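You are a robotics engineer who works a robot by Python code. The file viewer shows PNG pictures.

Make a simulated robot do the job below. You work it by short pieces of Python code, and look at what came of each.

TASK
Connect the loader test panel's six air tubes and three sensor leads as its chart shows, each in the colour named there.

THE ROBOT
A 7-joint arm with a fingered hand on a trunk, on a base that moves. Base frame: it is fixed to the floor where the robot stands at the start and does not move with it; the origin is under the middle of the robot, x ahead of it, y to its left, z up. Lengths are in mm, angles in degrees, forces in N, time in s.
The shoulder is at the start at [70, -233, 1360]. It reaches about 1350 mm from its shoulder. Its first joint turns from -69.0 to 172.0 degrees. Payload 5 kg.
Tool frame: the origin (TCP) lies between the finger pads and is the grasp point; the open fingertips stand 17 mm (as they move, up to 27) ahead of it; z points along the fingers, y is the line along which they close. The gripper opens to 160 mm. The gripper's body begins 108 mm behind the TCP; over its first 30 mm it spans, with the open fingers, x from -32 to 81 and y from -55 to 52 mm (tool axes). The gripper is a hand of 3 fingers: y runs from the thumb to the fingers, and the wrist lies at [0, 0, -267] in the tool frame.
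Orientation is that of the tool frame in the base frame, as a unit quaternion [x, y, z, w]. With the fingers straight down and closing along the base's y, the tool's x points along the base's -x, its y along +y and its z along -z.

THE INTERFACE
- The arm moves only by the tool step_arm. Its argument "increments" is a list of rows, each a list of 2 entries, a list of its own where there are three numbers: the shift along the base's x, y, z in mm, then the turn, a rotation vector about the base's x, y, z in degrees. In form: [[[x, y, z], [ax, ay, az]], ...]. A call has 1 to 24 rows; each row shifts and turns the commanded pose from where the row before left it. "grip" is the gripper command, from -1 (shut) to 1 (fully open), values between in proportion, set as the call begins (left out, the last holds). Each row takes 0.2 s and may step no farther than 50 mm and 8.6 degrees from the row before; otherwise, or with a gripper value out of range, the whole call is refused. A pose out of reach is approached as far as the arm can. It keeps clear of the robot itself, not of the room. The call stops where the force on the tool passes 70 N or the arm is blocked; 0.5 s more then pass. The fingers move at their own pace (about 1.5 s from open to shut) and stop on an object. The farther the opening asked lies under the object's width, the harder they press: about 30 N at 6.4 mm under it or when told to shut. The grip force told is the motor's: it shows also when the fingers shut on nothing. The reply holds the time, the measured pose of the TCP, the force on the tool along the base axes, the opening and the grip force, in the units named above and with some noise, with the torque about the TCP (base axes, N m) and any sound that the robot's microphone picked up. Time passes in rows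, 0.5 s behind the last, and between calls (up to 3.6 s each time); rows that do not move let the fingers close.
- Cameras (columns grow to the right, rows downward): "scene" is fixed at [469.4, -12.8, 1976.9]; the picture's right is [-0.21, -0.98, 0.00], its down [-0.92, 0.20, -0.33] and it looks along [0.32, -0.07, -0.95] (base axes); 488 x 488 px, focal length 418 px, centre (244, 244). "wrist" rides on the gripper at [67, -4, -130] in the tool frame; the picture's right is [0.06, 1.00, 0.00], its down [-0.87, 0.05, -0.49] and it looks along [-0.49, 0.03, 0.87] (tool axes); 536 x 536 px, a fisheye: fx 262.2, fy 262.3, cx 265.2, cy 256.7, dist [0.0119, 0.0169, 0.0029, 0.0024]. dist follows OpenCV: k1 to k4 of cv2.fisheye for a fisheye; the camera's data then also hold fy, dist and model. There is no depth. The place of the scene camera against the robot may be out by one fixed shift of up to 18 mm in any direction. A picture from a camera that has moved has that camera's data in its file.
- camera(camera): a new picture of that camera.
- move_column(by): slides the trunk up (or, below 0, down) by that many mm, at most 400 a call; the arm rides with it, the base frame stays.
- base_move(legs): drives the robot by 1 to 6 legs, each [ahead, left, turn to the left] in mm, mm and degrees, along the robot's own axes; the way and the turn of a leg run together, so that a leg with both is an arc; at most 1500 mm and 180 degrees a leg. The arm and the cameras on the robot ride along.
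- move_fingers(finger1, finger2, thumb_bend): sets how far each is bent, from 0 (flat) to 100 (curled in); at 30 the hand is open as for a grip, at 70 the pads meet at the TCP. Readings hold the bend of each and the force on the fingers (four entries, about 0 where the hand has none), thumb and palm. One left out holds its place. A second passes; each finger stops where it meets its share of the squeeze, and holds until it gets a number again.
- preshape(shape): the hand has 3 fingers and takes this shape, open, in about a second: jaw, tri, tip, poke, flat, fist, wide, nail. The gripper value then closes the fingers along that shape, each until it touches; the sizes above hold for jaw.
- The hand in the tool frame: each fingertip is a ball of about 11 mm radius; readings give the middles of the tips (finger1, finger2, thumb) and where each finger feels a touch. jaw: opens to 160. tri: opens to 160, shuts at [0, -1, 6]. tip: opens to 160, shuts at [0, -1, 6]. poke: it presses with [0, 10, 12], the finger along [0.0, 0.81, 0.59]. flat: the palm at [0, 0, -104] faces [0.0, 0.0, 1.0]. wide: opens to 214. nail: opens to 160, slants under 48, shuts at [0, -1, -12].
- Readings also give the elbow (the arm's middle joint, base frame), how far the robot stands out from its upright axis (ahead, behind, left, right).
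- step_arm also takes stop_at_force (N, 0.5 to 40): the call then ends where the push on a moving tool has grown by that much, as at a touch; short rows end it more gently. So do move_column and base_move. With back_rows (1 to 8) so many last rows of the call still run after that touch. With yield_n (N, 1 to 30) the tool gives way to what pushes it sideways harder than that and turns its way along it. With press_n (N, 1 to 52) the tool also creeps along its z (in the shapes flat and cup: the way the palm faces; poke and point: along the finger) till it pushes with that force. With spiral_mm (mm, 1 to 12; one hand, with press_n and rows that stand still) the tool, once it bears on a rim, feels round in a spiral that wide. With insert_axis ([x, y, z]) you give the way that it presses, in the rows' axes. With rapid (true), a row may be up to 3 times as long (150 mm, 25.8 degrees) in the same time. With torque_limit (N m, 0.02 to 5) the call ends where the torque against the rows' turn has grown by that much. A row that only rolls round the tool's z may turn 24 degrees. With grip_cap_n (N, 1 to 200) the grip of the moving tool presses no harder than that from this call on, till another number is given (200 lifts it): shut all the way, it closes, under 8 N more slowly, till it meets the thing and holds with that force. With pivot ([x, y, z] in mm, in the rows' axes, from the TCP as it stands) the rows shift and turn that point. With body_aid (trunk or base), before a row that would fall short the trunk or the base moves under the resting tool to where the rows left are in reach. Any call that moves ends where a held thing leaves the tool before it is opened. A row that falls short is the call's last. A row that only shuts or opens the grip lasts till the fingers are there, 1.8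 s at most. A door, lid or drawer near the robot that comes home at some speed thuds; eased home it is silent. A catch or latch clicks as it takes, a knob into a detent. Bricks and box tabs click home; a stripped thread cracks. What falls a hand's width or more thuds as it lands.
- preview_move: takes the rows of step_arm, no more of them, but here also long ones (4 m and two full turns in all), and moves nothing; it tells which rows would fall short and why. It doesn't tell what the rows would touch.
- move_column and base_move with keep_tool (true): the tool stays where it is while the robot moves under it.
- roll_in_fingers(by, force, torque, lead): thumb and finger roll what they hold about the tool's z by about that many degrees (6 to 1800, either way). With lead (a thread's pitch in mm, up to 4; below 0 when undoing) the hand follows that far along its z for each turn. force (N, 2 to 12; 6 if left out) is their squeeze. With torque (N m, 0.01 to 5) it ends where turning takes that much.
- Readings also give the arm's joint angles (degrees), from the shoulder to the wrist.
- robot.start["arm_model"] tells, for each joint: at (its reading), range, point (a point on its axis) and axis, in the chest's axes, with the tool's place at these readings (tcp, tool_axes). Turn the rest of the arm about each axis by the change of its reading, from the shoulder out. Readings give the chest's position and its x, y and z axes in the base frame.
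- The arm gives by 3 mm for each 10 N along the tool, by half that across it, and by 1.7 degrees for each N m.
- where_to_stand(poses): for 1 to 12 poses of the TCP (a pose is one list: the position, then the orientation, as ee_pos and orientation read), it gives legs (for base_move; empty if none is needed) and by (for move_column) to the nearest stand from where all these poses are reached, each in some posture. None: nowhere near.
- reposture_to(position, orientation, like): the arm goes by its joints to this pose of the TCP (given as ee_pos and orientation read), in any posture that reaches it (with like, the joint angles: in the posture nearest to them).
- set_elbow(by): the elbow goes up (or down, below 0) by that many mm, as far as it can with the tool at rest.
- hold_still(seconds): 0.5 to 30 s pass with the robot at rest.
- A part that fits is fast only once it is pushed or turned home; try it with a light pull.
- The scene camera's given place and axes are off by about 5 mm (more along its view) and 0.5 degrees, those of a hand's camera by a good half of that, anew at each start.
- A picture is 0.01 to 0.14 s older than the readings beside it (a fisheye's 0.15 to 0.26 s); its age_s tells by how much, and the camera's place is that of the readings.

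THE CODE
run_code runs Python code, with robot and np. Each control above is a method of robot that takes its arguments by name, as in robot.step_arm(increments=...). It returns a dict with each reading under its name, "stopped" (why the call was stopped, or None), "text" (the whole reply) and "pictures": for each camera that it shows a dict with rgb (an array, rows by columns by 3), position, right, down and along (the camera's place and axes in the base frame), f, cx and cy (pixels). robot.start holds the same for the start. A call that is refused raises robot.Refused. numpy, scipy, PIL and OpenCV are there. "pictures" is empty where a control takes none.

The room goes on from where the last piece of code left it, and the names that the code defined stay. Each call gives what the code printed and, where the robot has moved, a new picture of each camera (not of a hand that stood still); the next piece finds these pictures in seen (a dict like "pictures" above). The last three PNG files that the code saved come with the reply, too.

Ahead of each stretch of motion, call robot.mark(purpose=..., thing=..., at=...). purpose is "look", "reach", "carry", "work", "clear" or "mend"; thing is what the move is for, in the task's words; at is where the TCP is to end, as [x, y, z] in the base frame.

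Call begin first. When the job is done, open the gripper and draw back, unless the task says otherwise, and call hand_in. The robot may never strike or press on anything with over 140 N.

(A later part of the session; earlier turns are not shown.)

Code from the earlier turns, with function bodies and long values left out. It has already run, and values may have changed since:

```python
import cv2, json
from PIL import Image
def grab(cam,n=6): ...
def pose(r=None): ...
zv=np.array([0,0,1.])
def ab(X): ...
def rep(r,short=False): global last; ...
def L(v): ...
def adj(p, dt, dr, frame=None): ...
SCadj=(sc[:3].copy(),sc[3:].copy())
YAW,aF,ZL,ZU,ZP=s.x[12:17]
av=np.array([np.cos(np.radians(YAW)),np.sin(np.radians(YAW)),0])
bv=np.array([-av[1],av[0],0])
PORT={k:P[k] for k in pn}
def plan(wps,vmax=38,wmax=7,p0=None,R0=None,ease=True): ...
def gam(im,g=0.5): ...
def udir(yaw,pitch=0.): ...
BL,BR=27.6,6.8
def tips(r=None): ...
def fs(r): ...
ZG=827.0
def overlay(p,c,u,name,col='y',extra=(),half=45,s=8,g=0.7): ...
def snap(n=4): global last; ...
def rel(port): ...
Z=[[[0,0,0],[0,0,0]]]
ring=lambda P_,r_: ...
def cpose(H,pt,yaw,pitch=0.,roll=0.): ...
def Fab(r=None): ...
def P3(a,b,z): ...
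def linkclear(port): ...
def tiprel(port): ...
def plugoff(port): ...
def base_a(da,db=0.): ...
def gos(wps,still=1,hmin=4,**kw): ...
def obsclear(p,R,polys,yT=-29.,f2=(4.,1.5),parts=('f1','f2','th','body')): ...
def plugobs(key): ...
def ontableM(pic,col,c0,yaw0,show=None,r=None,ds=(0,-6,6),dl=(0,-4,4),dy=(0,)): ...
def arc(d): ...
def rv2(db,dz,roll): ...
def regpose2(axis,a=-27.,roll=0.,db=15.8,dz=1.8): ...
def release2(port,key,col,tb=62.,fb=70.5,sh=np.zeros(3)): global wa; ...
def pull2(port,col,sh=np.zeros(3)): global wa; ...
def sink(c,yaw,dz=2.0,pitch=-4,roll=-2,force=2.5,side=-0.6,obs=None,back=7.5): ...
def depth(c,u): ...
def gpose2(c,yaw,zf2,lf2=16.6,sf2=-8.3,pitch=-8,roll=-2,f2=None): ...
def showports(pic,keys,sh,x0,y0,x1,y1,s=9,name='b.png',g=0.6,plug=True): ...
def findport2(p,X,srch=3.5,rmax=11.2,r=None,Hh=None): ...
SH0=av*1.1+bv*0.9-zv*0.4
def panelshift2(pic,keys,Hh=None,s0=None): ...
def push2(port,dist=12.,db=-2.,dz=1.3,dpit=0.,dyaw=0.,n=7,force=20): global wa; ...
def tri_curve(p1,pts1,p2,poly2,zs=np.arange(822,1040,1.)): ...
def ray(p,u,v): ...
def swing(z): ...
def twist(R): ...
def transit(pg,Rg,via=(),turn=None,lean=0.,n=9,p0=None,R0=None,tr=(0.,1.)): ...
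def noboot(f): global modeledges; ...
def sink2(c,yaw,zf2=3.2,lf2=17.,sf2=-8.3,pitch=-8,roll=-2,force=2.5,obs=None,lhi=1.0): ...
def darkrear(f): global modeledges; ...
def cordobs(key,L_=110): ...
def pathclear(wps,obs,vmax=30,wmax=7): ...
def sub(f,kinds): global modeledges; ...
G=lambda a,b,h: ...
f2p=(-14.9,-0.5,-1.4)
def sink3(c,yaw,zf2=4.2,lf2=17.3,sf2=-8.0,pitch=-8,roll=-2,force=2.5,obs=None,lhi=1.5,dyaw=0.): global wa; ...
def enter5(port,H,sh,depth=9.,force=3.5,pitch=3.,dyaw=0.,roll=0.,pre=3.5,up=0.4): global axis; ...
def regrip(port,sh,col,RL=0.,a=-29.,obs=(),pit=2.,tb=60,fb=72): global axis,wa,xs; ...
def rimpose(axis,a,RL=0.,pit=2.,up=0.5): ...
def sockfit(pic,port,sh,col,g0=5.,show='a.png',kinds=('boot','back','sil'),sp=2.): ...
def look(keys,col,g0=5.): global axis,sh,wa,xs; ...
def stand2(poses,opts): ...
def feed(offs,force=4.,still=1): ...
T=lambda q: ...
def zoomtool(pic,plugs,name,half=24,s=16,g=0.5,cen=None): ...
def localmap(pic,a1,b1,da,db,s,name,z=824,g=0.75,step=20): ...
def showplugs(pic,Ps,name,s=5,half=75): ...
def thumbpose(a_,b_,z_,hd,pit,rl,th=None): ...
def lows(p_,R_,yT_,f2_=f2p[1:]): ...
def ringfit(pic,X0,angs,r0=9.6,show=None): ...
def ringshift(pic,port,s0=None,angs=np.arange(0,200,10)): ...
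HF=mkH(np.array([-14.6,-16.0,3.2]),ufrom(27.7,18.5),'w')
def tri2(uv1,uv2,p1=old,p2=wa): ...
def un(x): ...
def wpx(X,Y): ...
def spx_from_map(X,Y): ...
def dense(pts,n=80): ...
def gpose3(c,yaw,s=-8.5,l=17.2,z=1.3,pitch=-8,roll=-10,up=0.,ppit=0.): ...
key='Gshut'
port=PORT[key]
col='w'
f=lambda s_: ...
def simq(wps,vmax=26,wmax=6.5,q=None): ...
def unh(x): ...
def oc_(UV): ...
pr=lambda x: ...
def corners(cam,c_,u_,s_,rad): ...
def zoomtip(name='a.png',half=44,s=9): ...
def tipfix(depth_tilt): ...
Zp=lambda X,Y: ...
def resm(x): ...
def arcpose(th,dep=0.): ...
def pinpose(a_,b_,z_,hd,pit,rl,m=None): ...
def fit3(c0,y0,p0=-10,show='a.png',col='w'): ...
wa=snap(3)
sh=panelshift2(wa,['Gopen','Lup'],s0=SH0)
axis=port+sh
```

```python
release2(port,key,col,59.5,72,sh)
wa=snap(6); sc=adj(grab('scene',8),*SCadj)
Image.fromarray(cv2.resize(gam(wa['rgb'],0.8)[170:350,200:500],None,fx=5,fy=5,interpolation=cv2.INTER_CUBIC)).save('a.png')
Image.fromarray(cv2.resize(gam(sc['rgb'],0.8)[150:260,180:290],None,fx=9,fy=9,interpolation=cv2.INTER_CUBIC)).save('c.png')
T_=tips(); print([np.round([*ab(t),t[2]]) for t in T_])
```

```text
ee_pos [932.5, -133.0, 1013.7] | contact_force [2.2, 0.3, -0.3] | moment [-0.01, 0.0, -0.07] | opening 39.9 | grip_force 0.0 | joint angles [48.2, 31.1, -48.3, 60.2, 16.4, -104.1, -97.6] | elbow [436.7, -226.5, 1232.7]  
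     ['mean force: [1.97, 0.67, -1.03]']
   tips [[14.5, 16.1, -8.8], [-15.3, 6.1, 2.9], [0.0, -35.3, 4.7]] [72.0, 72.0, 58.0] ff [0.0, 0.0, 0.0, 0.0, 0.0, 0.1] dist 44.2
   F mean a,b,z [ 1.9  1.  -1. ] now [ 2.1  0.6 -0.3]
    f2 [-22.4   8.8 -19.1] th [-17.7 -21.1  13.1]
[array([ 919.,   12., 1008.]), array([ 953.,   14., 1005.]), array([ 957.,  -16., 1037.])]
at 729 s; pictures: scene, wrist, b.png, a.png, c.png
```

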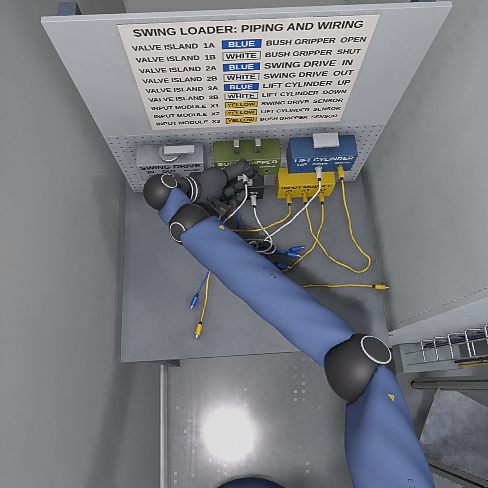

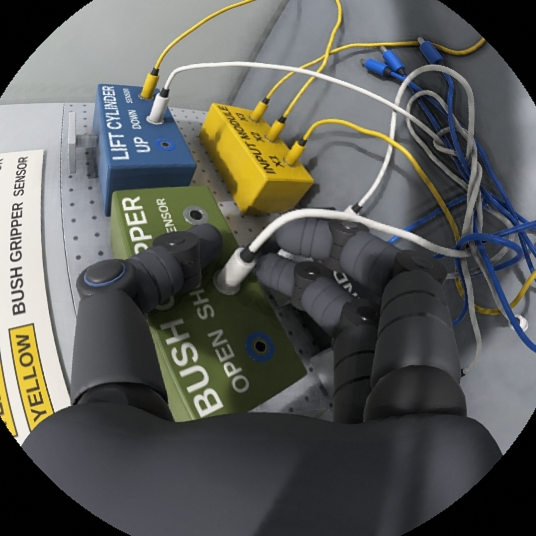

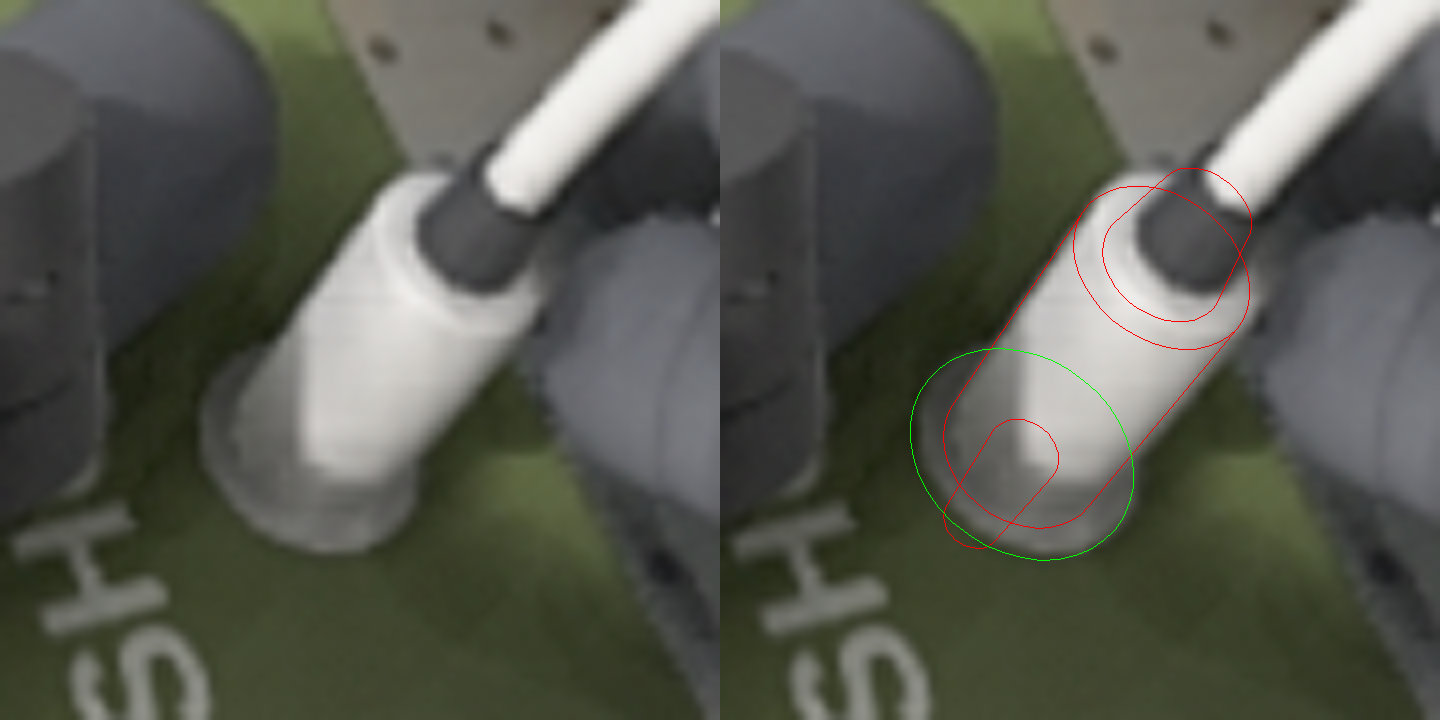

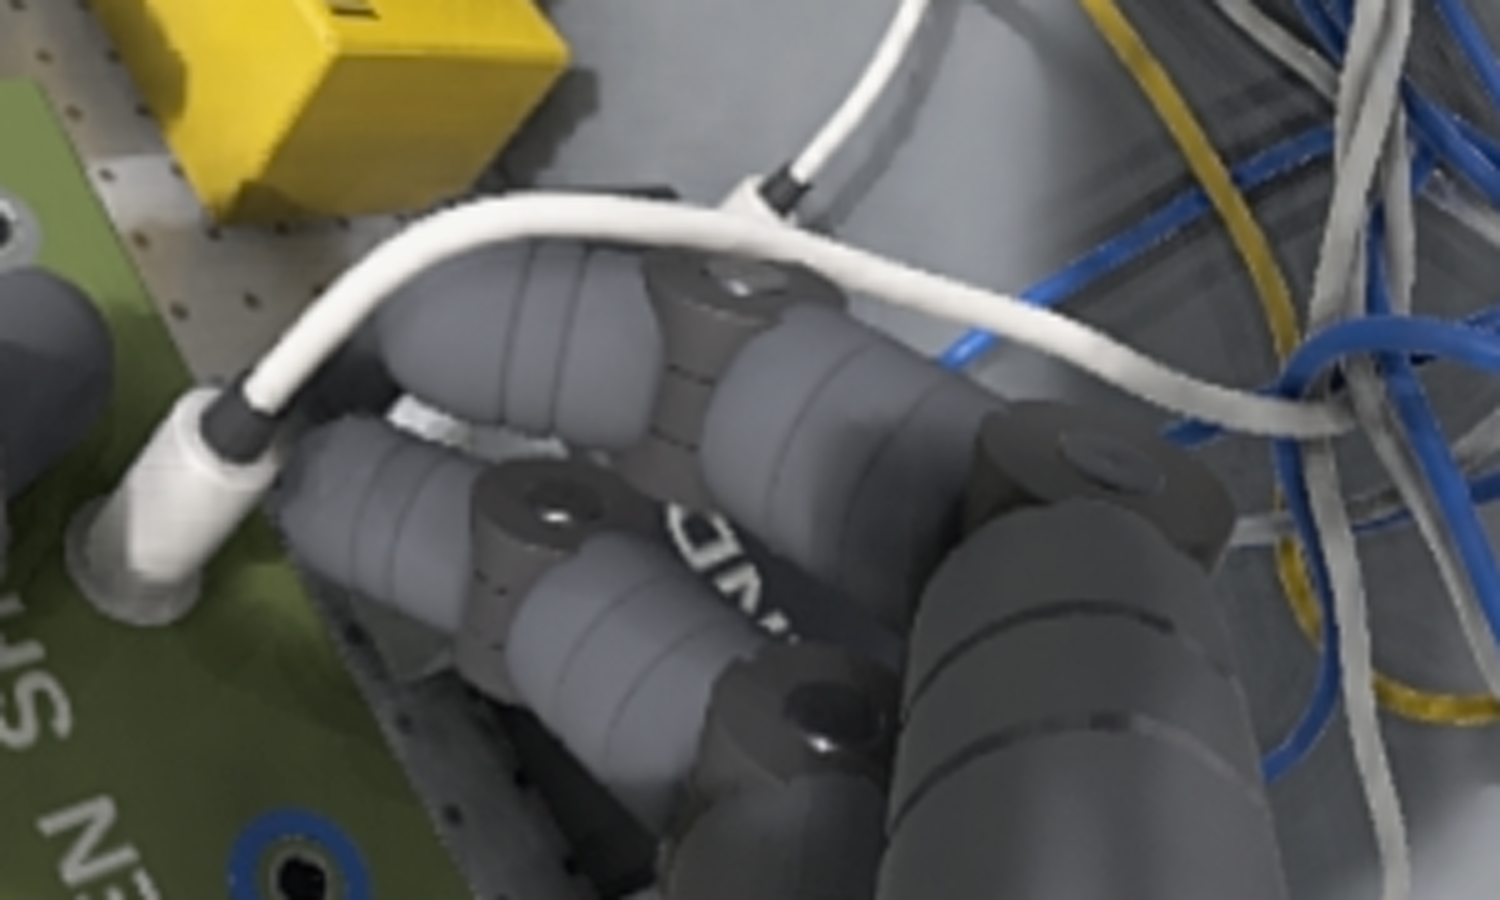

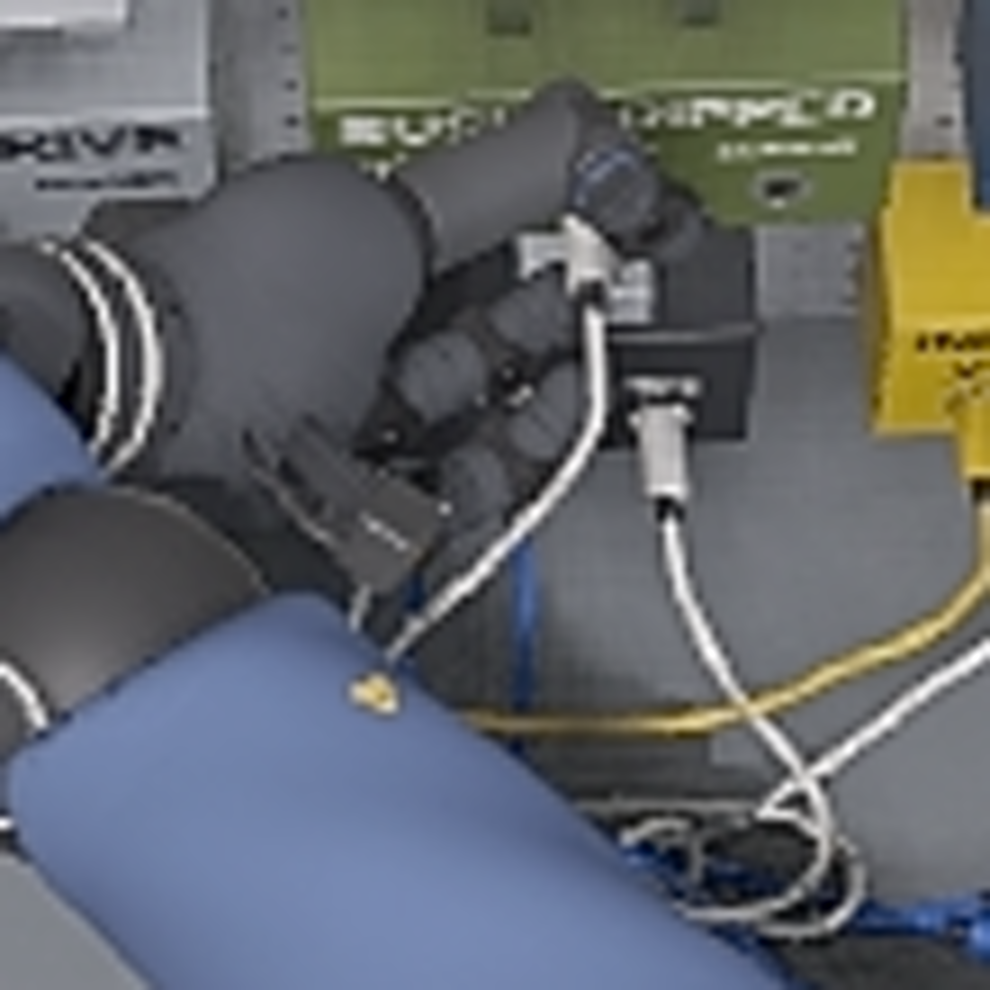

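```python
p,R=pose()
obsG=[plugobs('Gshut')[0]]
wps=[(p+bv*5+zv*7,R),(p+bv*16+zv*15-av*1,R),(p+bv*32+zv*28-av*5,R),(p+bv*42+zv*48-av*25,R)]
rows,X,Q=plan(wps,8,5,ease=False); print([obsclear(x_-sh,q.as_matrix(),obsG,-35.3,(6.1,2.9))[0] for x_,q in zip(X,Q)])
r=rep(robot.step_arm(increments=rows+Z,stop_at_force=4)); fs(r); Fab(r)
wa=snap(3); Image.fromarray(gam(wa['rgb'])).resize((1072,1072),Image.LANCZOS).save('b.png')
```

```text
[3.6, 0.9, 2.8, 4.8, 9.1, 15.0, 20.6, 25.7, 31.2, 37.0, 43.0]
ee_pos [914.4, -86.1, 1062.7] | contact_force [0.5, 0.7, -0.1] | moment [0.04, 0.02, -0.03] | opening 39.8 | grip_force 0.2 | joint angles [50.9, 31.4, -52.2, 65.5, 20.1, -111.2, -100.0] | elbow [449.9, -221.9, 1249.1]  
     ["joints allow a turn about the tool's z of: [300.0, -130.0]"]
   tips [[15.6, 17.0, -9.3], [-15.3, 6.1, 2.9], [0.0, -33.8, 5.1]] [71.0, 72.0, 59.0] ff [0.1, 0.0, 0.0, 0.1, 0.0, 0.0] dist 42.8
   F mean a,b,z [ 0.4  0.8 -0.1] now [ 0.4  0.8 -0.1]
at 732 s; pictures: scene, wrist, b.png
```

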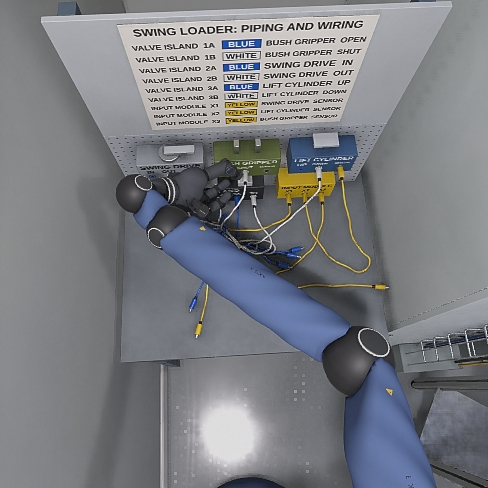

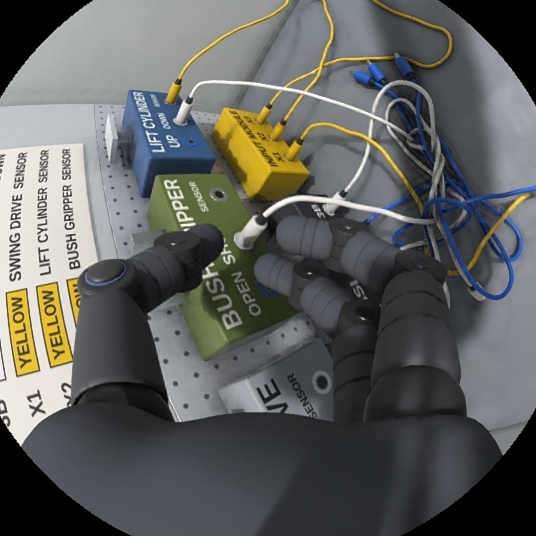

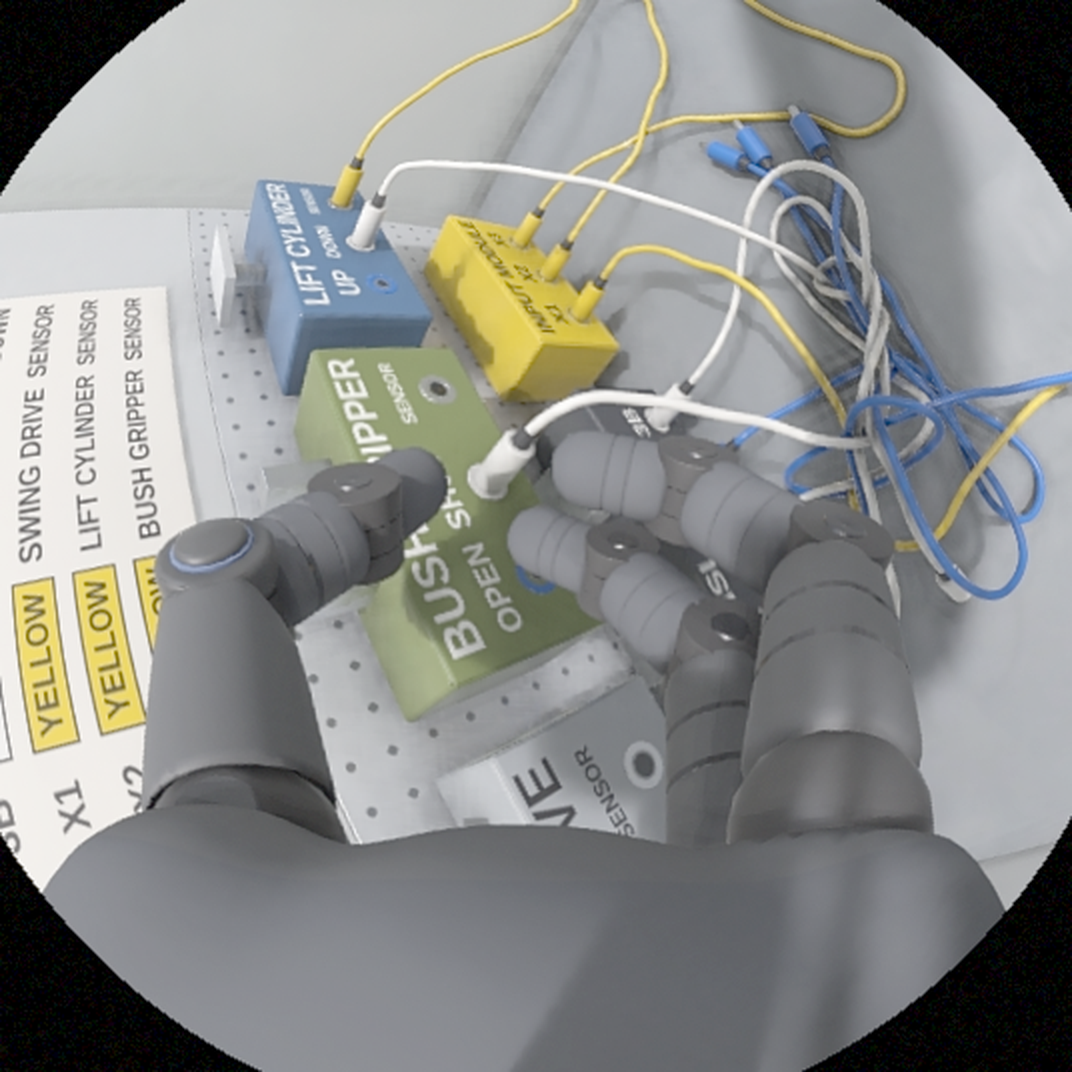

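```python
robot.mark(purpose='reach',thing='blue tube for 1A',at=L(P3(828,-135,835)))
wps=[pinpose(880,55,1068,-3,0,-20),pinpose(820,20,1050,-14,0,-4)]
r=gos(wps,still=1,vmax=30,wmax=6.5); fs(r)
wa=snap(8); wv1=wa; sc=adj(grab('scene',8),*SCadj)
localmap(wa,980,260,330,470,3,'c.png',z=830,g=1.0)
Image.fromarray(gam(wa['rgb'],0.95)).resize((1340,1340),Image.LANCZOS).save('b.png')
```

```text
sim end q [  34.   32.  -27.   87.   37. -116. -101.] min margin -1 min clear 77 rows 8
   hand clear start 28 min 38 end 142
ee_pos [804.3, -88.8, 1048.7] | contact_force [0.3, 0.3, -0.3] | moment [0.0, -0.03, 0.0] | opening 39.8 | grip_force 0.1 | joint angles [31.0, 28.8, -19.5, 89.0, 22.5, -115.3, -91.5] | elbow [338.8, -253.8, 1132.4]  
     ["joints allow a turn about the tool's z of: [260.0, -110.0]"]
   tips [[15.6, 17.0, -9.3], [-15.3, 6.1, 2.9], [0.0, -33.8, 5.1]] [71.0, 72.0, 59.0] ff [0.0, 0.0, 0.0, 0.0, 0.1, 0.0] dist 42.8
at 735 s; pictures: scene, wrist, c.png, b.png
```

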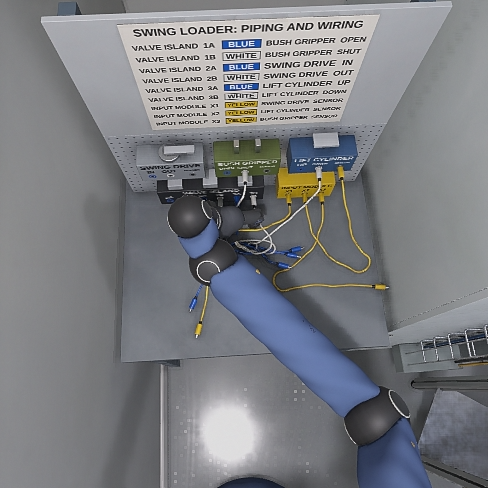

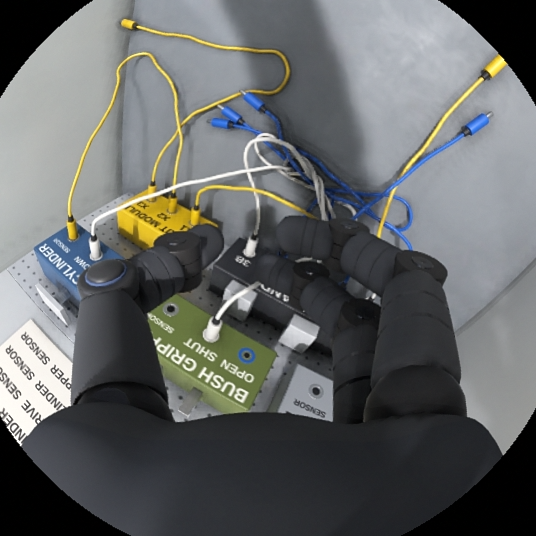

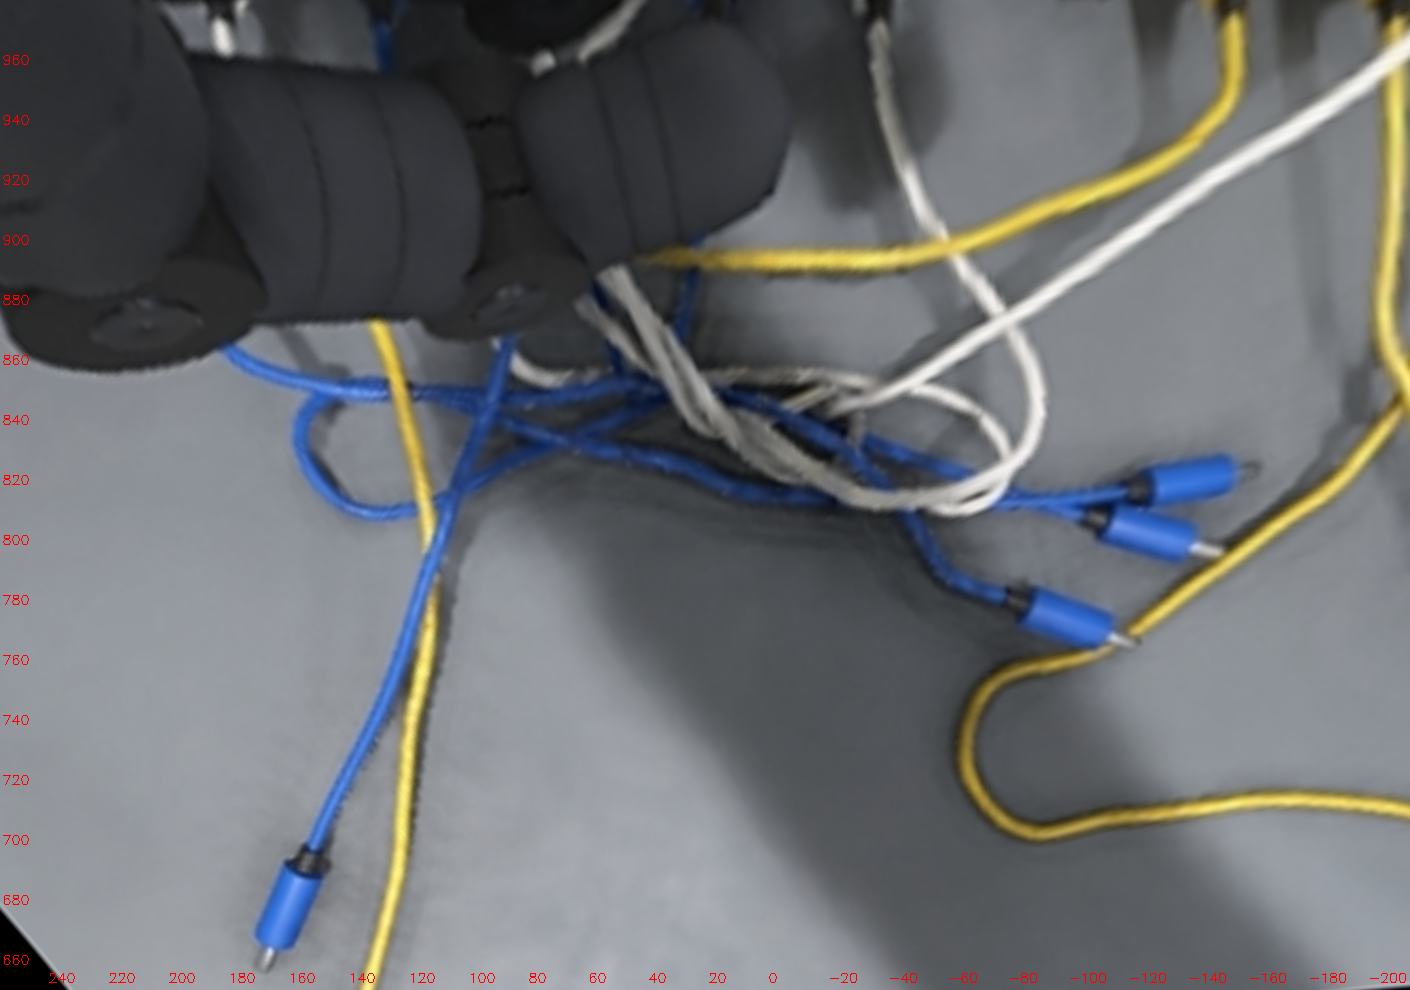

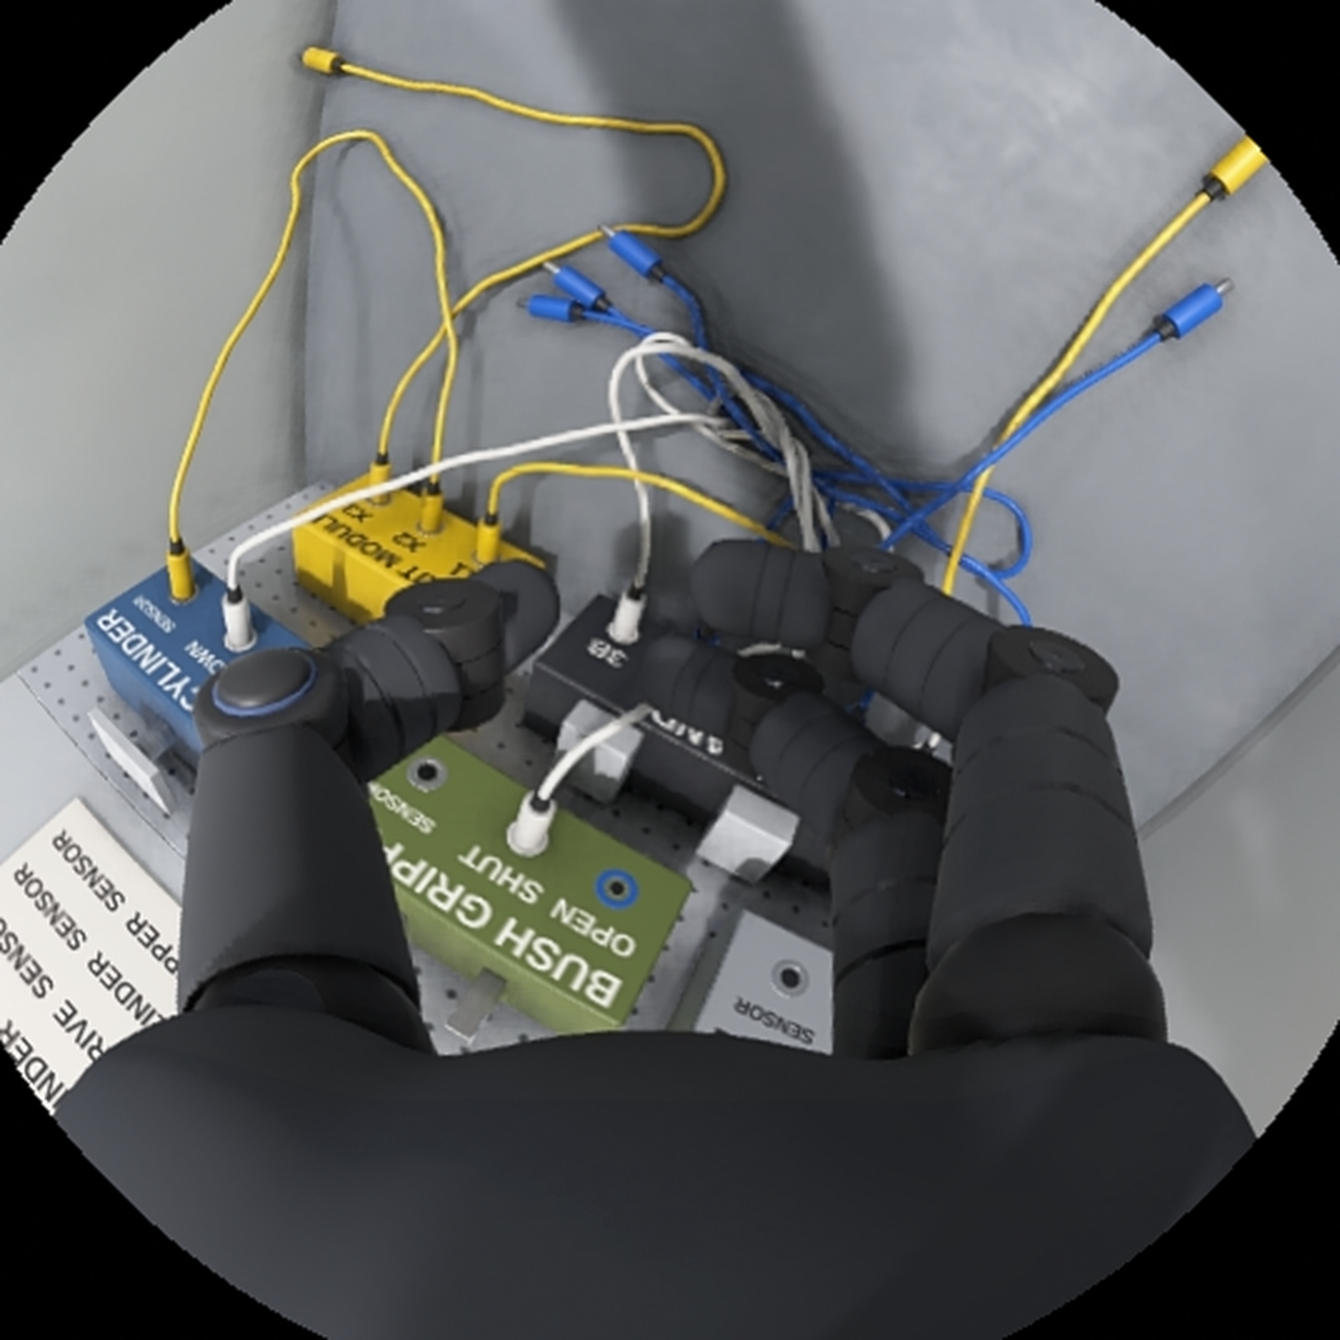

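```python
Image.fromarray(cv2.resize(gam(sc['rgb'],0.8)[165:285,225:345],None,fx=9,fy=9,interpolation=cv2.INTER_CUBIC)).save('a.png')
Image.fromarray(cv2.resize(gam(wa['rgb'],1.0)[80:240,190:350],None,fx=7,fy=7,interpolation=cv2.INTER_CUBIC)).save('b.png')
cb3,yb3=ontableM(wa,'b',P3(775,-95,ZG),YAW-108); cb2,yb2=ontableM(wa,'b',P3(803,-121,ZG),YAW-101,ds=(0,),dl=(0,)); cb1,yb1=ontableM(wa,'b',P3(820,-137,ZG),YAW-80,ds=(0,),dl=(0,))
P_={'b3':gpose2(cb3,yb3,4.2,17.3,-8.5,-10,-2,f2p),'b2':gpose2(cb2,yb2,4.2,17.3,-8.5,-10,-2,f2p),'b1':gpose2(cb1,yb1,4.2,17.3,-8.5,-10,-2,f2p),'Lup':cpose(HF,PORT['Lup']-av*40,YAW),'Lup-30':cpose(HF,PORT['Lup']-av*40,YAW,0,-30),'y3':gpose2(P3(696,-365,ZG),YAW-90,4.2,17.3,-8.5,-8,-2,f2p)}
stand2(P_,[(0,0,0),(-50,0,0)])
```

```text
ontableM a,b 774.2 -94.3 heading -108.0 pitch -7.2 {'boot': 17, 'front': 17, 'back': 6, 'sil': 26} rms 0.45
ontableM a,b 803.5 -122.3 heading -105.9 pitch -1.7 {'boot': 17, 'front': 17, 'back': 6, 'sil': 25} rms 0.51
ontableM a,b 819.8 -134.7 heading -79.0 pitch -5.5 {'boot': 17, 'front': 17, 'back': 3, 'sil': 24} rms 0.37
(0, 0, 0)
     b3 [31, 16, 18, 59, 4, -109, -12] 6 51
     b2 [34, 19, 17, 52, 8, -106, -18] 9 23
     b1 [42, 21, -6, 36, 71, -103, -97] 12 33
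     Lup [27, 24, 11, 80, 3, -96, -111] 19 78
     Lup-30 [34, 38, -25, 74, -4, -103, -90] 12 78
     y3 [14, 23, 30, 73, 2, -110, -39] 5 40
(-50, 0, 0)
     b3 [52, 17, 9, 21, 67, -93, -70] 17 51
     b2 [44, 21, 12, 35, 21, -99, -30] 16 23
     b1 [41, 21, 6, 39, 20, -98, -53] 17 34
     Lup [37, 28, 14, 65, -56, -90, -60] 25 78
     Lup-30 [46, 35, -22, 54, -62, -97, -40] 18 78
     y3 [19, 26, 28, 64, 1, -107, -38] 8 40
at 735 s; pictures: a.png, b.png
```

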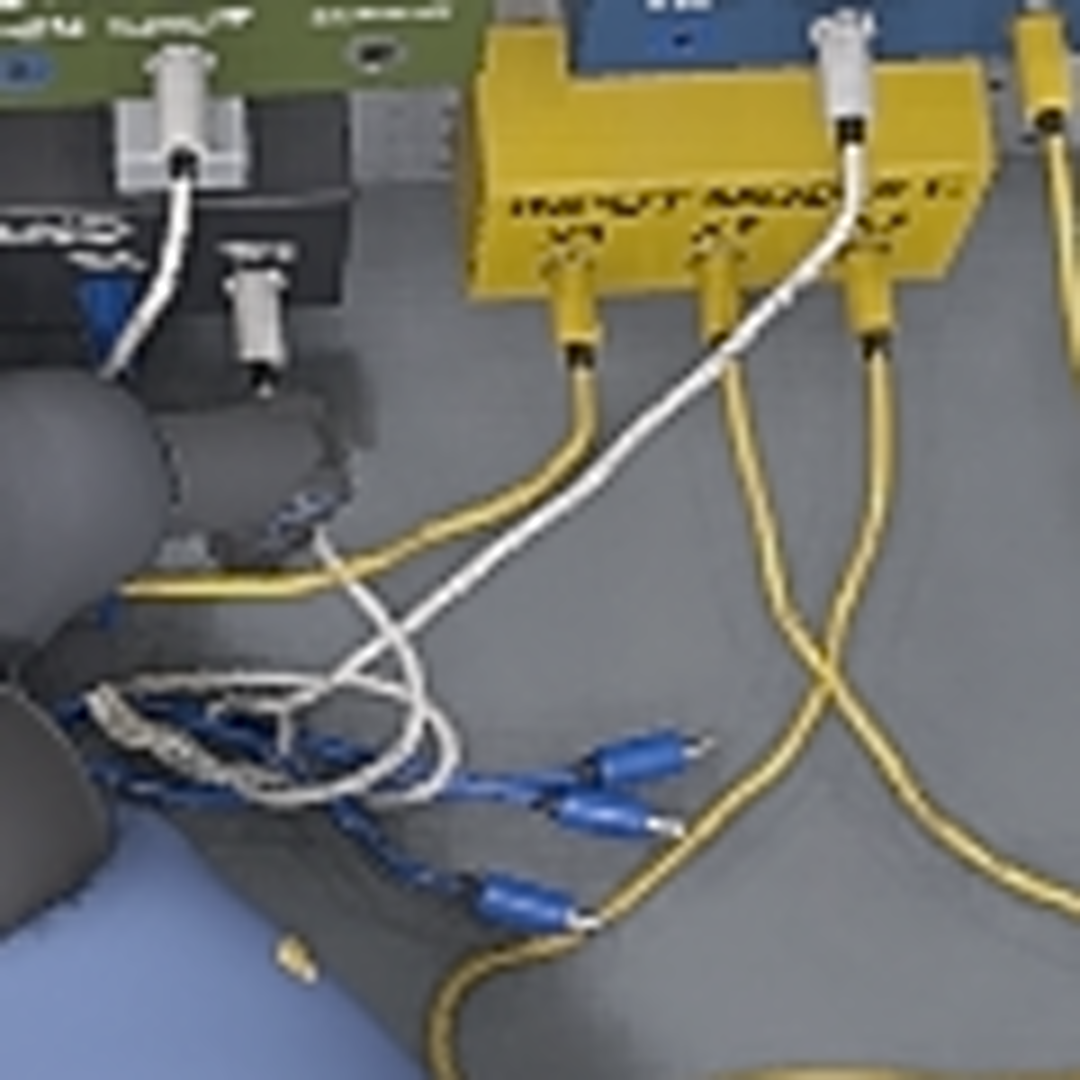

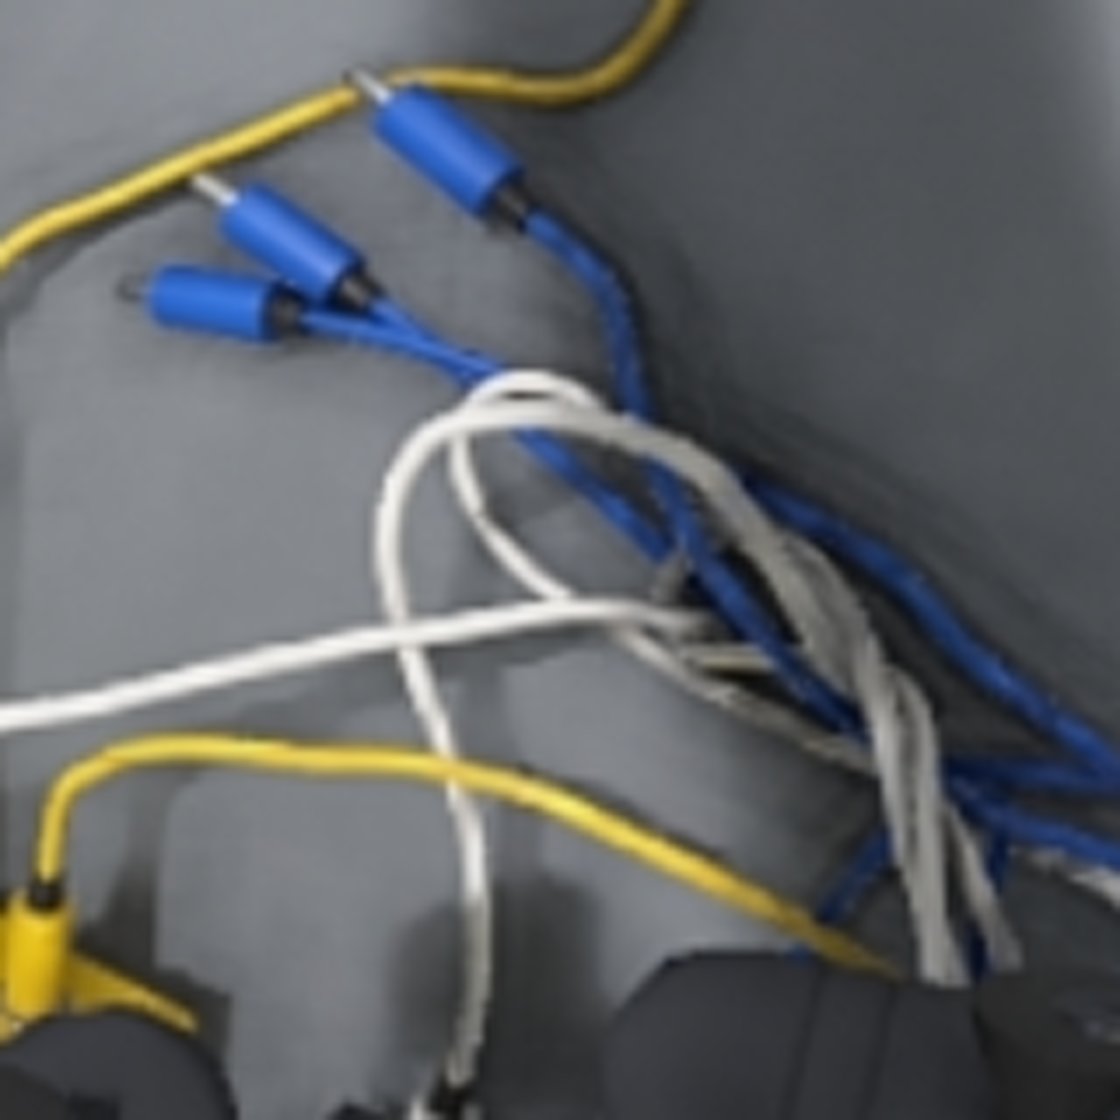

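```python
W_=lambda L_:[(190+(X+.5)/7-.5,80+(Y+.5)/7-.5) for X,Y in L_]; S_=lambda L_:[(225+(X+.5)/9-.5,165+(Y+.5)/9-.5) for X,Y in L_]
print('W12'); W12=tri_curve(wa,W_([(475,950),(440,750),(390,560),(410,460),(520,415),(650,440),(740,520)]),sc,S_([(265,390),(320,540),(400,640),(420,710),(380,775),(300,800),(230,780),(170,750)]),zs=np.arange(822,930,1.))
print('W34'); W34=tri_curve(wa,W_([(550,590),(480,520),(460,440),(490,390),(560,380),(610,420)]),sc,S_([(230,680),(330,680),(400,695),(450,740),(440,785),(390,797),(340,800),(290,790)]),zs=np.arange(822,930,1.))
print('LD'); LDn=tri_curve(wa,[(94,232),(104,212),(140,196),(165,188)]+W_([(0,720),(200,675),(400,635),(600,610)]),sc,S_([(850,150),(845,215),(780,300),(600,470),(400,640),(290,705)]),zs=np.arange(822,1040,1.))
```

```text
W12
(257.42857142857144, 215.28571428571428) [915. -29. 862.] res 0.0
(252.42857142857144, 186.71428571428572) [870. -45. 874.] res 0.0
(245.28571428571428, 159.57142857142856) [832. -58. 889.] res 0.1
(248.14285714285714, 145.28571428571428) [809. -53. 904.] res 0.0
(263.8571428571429, 138.85714285714286) [795. -39. 903.] res 0.0
(282.42857142857144, 142.42857142857144) [793. -20. 895.] res 0.0
(295.2857142857143, 153.85714285714286) [801.  -4. 889.] res 0.0
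W34
(268.1428571428571, 163.85714285714286) [851. -48. 829.] res 0.0
(258.1428571428571, 153.85714285714286) [840. -64. 836.] res 0.0
(255.28571428571428, 142.42857142857144) [828. -74. 832.] res 0.0
(259.57142857142856, 135.28571428571428) [815. -71. 834.] res 0.0
(269.57142857142856, 133.85714285714286) [785. -32. 910.] res 0.7
(276.7142857142857, 139.57142857142856) [799. -33. 876.] res 0.0
LD
(94, 232) [ 936. -183. 1020.] res 0.1
(104, 212) [ 896. -160. 1016.] res 0.0
(140, 196) [ 869. -123.  993.] res 0.0
(165, 188) [ 863. -108.  969.] res 0.0
(189.57142857142858, 182.42857142857144) [865. -99. 936.] res 0.0
(218.14285714285714, 176.0) [862. -82. 901.] res 0.0
(246.71428571428572, 170.28571428571428) [859. -64. 860.] res 0.0
(275.2857142857143, 166.71428571428572) [826. -21. 888.] res 0.0
at 735 s; pictures: none, as the robot has not moved
```

```python
W12=np.array([P3(938,-21,873)]+list(W12)+[P3(815,10,880)]); W34=np.array([P3(853,0,835)]+list(W34[:4])+[P3(808,-55,845),P3(806,-30,862),P3(815,0,878)])
LD=np.array([P3(*q) for q in [(938,-185,1023),(900,-165,1014),(872,-128,985),(860,-95,935),(848,-60,890),(835,-25,870)]])
def plugpoly(c_,y_,cord=0): return ([c_-udir(y_)*9,c_+udir(y_)*9],7.0),([c_-udir(y_)*14,c_-udir(y_)*21],4.3)
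obs=[(W12,2.5),(W34,2.5),(LD,2.5),*plugpoly(cb2,yb2),*plugpoly(cb1,yb1)]
cb33=np.r_[cb3[:2],829.]
for dy in (0,-12,-25):
  for pit in (-10,-16):
    for rl in (-2,6):
        w=gpose2(cb3,yb3+dy,4.6+rl*0.25,17.3,-8.5,pit,rl,f2p); print(dy,pit,rl,obsclear(*w,obs,-34,f2p[1:]),'f1',obsclear(*w,obs[:3],-34,f2p[1:],('f1',)),'body',obsclear(*w,obs[:3],-34,f2p[1:],('body',)),lows(*w,-24))
```

```text
0 -10 -2 [-10.0, -6.2, -7.9, 7.8, 1.7, 22.2, 13.6] f1 [-10.0, -6.2, -0.8] body [29.7, 45.7, -3.8] {'f1': 4.3, 'f2': 1.1, 'th': 0.6}
0 -10 6 [-12.9, -8.6, -14.2, 8.8, 3.7, 23.5, 15.3] f1 [-12.9, -8.6, -3.3] body [29.3, 47.3, 9.0] {'f1': 6.8, 'f2': 2.0, 'th': -2.2}
0 -16 -2 [-15.2, -9.8, -12.2, 7.6, 1.7, 21.9, 13.4] f1 [-15.2, -9.8, -4.0] body [31.4, 56.4, -8.7] {'f1': 8.4, 'f2': 0.4, 'th': 0.1}
0 -16 6 [-13.1, -11.8, -11.0, 8.6, 3.6, 23.1, 15.0] f1 [-13.1, -11.8, -6.2] body [31.8, 57.7, 6.7] {'f1': 10.4, 'f2': 1.9, 'th': -2.1}
-12 -10 -2 [1.4, -13.7, -17.3, 2.7, -2.9, 15.0, 7.1] f1 [1.4, -13.7, -0.7] body [32.2, 48.5, -17.3] {'f1': 4.3, 'f2': 1.1, 'th': 0.6}
-12 -10 6 [-1.9, -10.4, -15.0, 4.2, 0.3, 17.3, 10.0] f1 [-1.9, -10.4, -4.1] body [30.3, 46.0, -1.1] {'f1': 6.8, 'f2': 2.0, 'th': -2.2}
-12 -16 -2 [3.4, -10.0, -14.5, 2.5, -2.6, 14.7, 7.1] f1 [3.4, -10.0, -6.4] body [32.5, 58.9, -14.5] {'f1': 8.4, 'f2': 0.4, 'th': 0.1}
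-12 -16 6 [2.0, -9.4, -9.0, 4.1, 0.6, 16.9, 10.0] f1 [2.0, -9.4, -9.0] body [31.7, 56.6, 1.3] {'f1': 10.4, 'f2': 1.9, 'th': -2.1}
-25 -10 -2 [22.6, -9.4, -13.8, -3.1, -4.6, 6.9, 1.2] f1 [22.6, -9.4, -3.1] body [33.6, 57.1, -13.8] {'f1': 4.3, 'f2': 1.1, 'th': 0.6}
-25 -10 6 [19.4, -7.9, -9.4, -0.3, -1.1, 10.7, 5.1] f1 [19.4, -7.9, -9.4] body [32.6, 50.7, -6.1] {'f1': 6.8, 'f2': 2.0, 'th': -2.2}
-25 -16 -2 [25.2, -6.6, -9.5, -3.0, -3.9, 7.0, 1.7] f1 [25.2, -6.6, -9.5] body [33.6, 65.8, -6.5] {'f1': 8.4, 'f2': 0.4, 'th': 0.1}
-25 -16 6 [22.5, -4.8, -12.3, -0.2, -0.4, 10.8, 5.7] f1 [22.5, -4.8, -12.3] body [32.7, 60.1, 3.4] {'f1': 10.4, 'f2': 1.9, 'th': -2.1}
at 735 s; pictures: none, as the robot has not moved
```

```python
G=lambda a_,b_,h:gpose2(P3(a_,b_,ZG),YAW+h,4.2,17.3,-8.5,-10,-2,f2p)
P_.update({'1A':cpose(HF,PORT['1A']-av*10,YAW),'Gopen':cpose(HF,PORT['Gopen']-av*10,YAW),'SS':cpose(HF,PORT['SS']-av*10,YAW),'Sout':cpose(HF,PORT['Sout']-av*10,YAW),'Sin':cpose(HF,PORT['Sin']-av*10,YAW),'GS':cpose(HF,PORT['GS']-av*10,YAW,0,15),'w4':G(865,200,80),'y5':G(620,140,170),'b6':G(675,165,157)})
stand2(P_,[(-30,0,0),(-50,0,0)])
```

```text
(-30, 0, 0)
     b3 [45, 22, 30, 30, -72, -103, 55] 12 51
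     b2 [39, 20, 13, 42, 21, -103, -30] 12 23
     b1 [38, 21, 5, 45, 25, -101, -56] 14 34
     Lup [35, 26, 18, 68, -61, -93, -57] 22 78
     Lup-30 [37, 38, -26, 68, -4, -100, -90] 15 78
     y3 [17, 25, 29, 68, 1, -108, -38] 7 40
     1A [63, 12, -38, 15, -34, -58, -46] 13 29
     Gopen [44, 18, -10, 59, 41, -91, -133] 24 48
     SS [47, 15, -13, 55, 25, -90, -114] 25 48
     Sout [50, 14, -15, 51, 8, -90, -96] 25 48
     Sin [53, 12, -17, 46, -4, -88, -83] 27 7
     GS [37, 16, 21, 69, 5, -91, -118] 24 48
     w4 [38, 21, -12, 53, -52, -62, -119] 32 128
     y5 [21, -3, 21, 83, 25, -106, 56] 9 171
     b6 [27, 1, 14, 72, 61, -102, 39] 13 167
(-50, 0, 0)
     b3 [52, 17, 9, 21, 67, -93, -70] 17 51
     b2 [44, 21, 12, 35, 21, -99, -30] 16 23
     b1 [41, 21, 6, 39, 20, -98, -53] 17 34
     Lup [37, 28, 14, 65, -56, -90, -60] 25 78
     Lup-30 [46, 35, -22, 54, -62, -97, -40] 18 78
     y3 [19, 26, 28, 64, 1, -107, -38] 8 40
     1A [62, 8, -19, 10, 1, -62, -86] 8 29
     Gopen [44, 20, -6, 58, 5, -90, -102] 25 48
     SS [49, 16, -11, 52, 7, -89, -99] 26 48
     Sout [53, 14, -14, 46, -5, -87, -85] 28 48
     Sin [56, 11, -17, 40, 4, -85, -91] 30 7
     GS [41, 16, 19, 64, 23, -89, -134] 26 48
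     w4 [41, 22, -15, 48, -51, -60, -120] 33 128
     y5 [23, -2, 22, 80, 25, -105, 56] 10 171
     b6 [31, 2, 14, 66, 69, -101, 30] 14 158
at 735 s; pictures: none, as the robot has not moved
```

```python
BUN=np.array([P3(815,10,885),P3(845,60,905),P3(865,95,905),P3(900,50,970),P3(938,5,1022)])
obs=[(W12,2.5),(LD,2.5),(BUN,6)]
pg,Rg=gpose2(cb3,yb3,4.2+36,17.3-26,-8.5+4,-9,0,f2p)
for lean in (0,10,16):
    wps=transit(pg,Rg,via=[P3(765,-30,985)],lean=lean,n=7,tr=(0,0.9)); qs,rows=simq(wps,30,7); print(lean,qs[:,5].min().round(),qs[-1].round()); pathclear(wps,obs); print(robot.preview_move(increments=rows[:24])['text'][:120])
```

```text
0 -124.0 [  30.   24.   -6.   62.   55. -120.  -46.]
   obs min [-14.   -6.3  30.8] at [15 17 16] box 89.0 rows 17
sim end q [  30.   24.   -6.   62.   55. -120.  -46.] min margin -9 min clear 84 rows 17
would fall short: row 3, 4, 5, 6, 7, 8, 9, 10, 11, 12, 13, 14 (row 3: joint 6 at its end (1 is at the shoulder); short b
10 -122.0 [  29.   24.   -6.   63.   54. -120.  -45.]
   obs min [-12.3  -6.3  30.8] at [15 17 16] box 89.0 rows 17
sim end q [  29.   24.   -6.   63.   54. -120.  -45.] min margin -7 min clear 84 rows 17
would fall short: row 14 (row 14: joint 6 at its end (1 is at the shoulder); short by 5.0 mm and 3.0 degrees; another po
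16 -122.0 [  29.   24.   -6.   63.   53. -120.  -45.]
   obs min [-12.3  -6.3  30.9] at [16 18 17] box 89.0 rows 18
sim end q [  29.   24.   -6.   63.   53. -120.  -45.] min margin -7 min clear 84 rows 18
would fall short: row 16 (row 16: joint 6 at its end (1 is at the shoulder); short by 6.0 mm and 3.0 degrees; another po
at 735 s; pictures: scene, wrist
```

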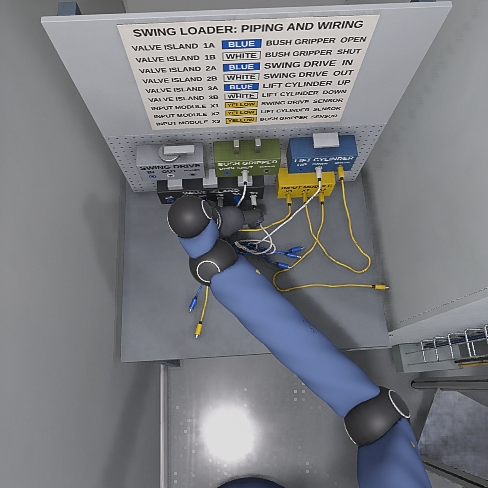

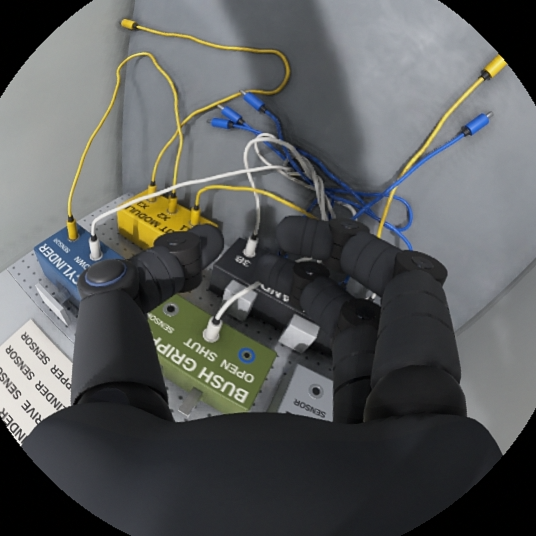

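```python
robot.mark(purpose='reach',thing='free plug of the blue 3A tube',at=L(gpose2(cb3,yb3,4.2,17.3,-8.5,-10,-2,f2p)[0]))
r=base_a(-55)
pg,Rg=gpose2(cb3,yb3,4.2+24,17.3-52,-8.5+8,-10,0,f2p)
for lean in (0,8,14):
    wps=transit(pg,Rg,via=[P3(725,-35,975)],lean=lean,n=7,tr=(0,0.9)); qs,rows=simq(wps,30,7); print(lean,qs[:,5].min().round(),qs[-1].round()); pathclear(wps,obs); print(robot.preview_move(increments=rows[:24])['text'][:120])
```

```text
ee_pos [746.3, -80.6, 1049.8] | contact_force [-0.4, 0.4, -0.7] | moment [0.03, 0.0, -0.05] | opening 39.8 | grip_force 0.1 | joint angles [31.0, 28.8, -19.6, 88.9, 22.5, -115.3, -91.6] | elbow [288.2, -247.6, 1134.5]  
   base [-228.2, 77.3, 22.0] took 1.6
0 -120.0 [  34.   21.   -3.   54.   54. -114.  -49.]
   obs min [-10.3   9.9  23. ] at [15 17 16] box 115.8 rows 17
sim end q [  34.   21.   -3.   54.   54. -114.  -49.] min margin -5 min clear 111 rows 17
would fall short: row 7 (row 7: joint 6 at its end (1 is at the shoulder); short by 6.0 mm and 3.0 degrees; another post
8 -118.0 [  34.   21.   -2.   54.   54. -114.  -49.]
   obs min [-8.4  9.9 23.1] at [15 17 16] box 115.8 rows 17
sim end q [  34.   21.   -2.   54.   54. -114.  -49.] min margin -3 min clear 111 rows 17
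every row is in reach
fingertips at the last pose, as now bent (base frame): [[739.0, -159.0, 856.0], [728.0, -191.0, 84
14 -117.0 [  34.   21.   -2.   54.   53. -114.  -48.]
   obs min [-8.2  9.9 23.2] at [16 18 17] box 115.8 rows 18
sim end q [  34.   21.   -2.   54.   53. -114.  -48.] min margin -2 min clear 111 rows 18
every row is in reach
fingertips at the last pose, as now bent (base frame): [[740.0, -159.0, 856.0], [728.0, -190.0, 84
at 736 s; pictures: scene, wrist
```

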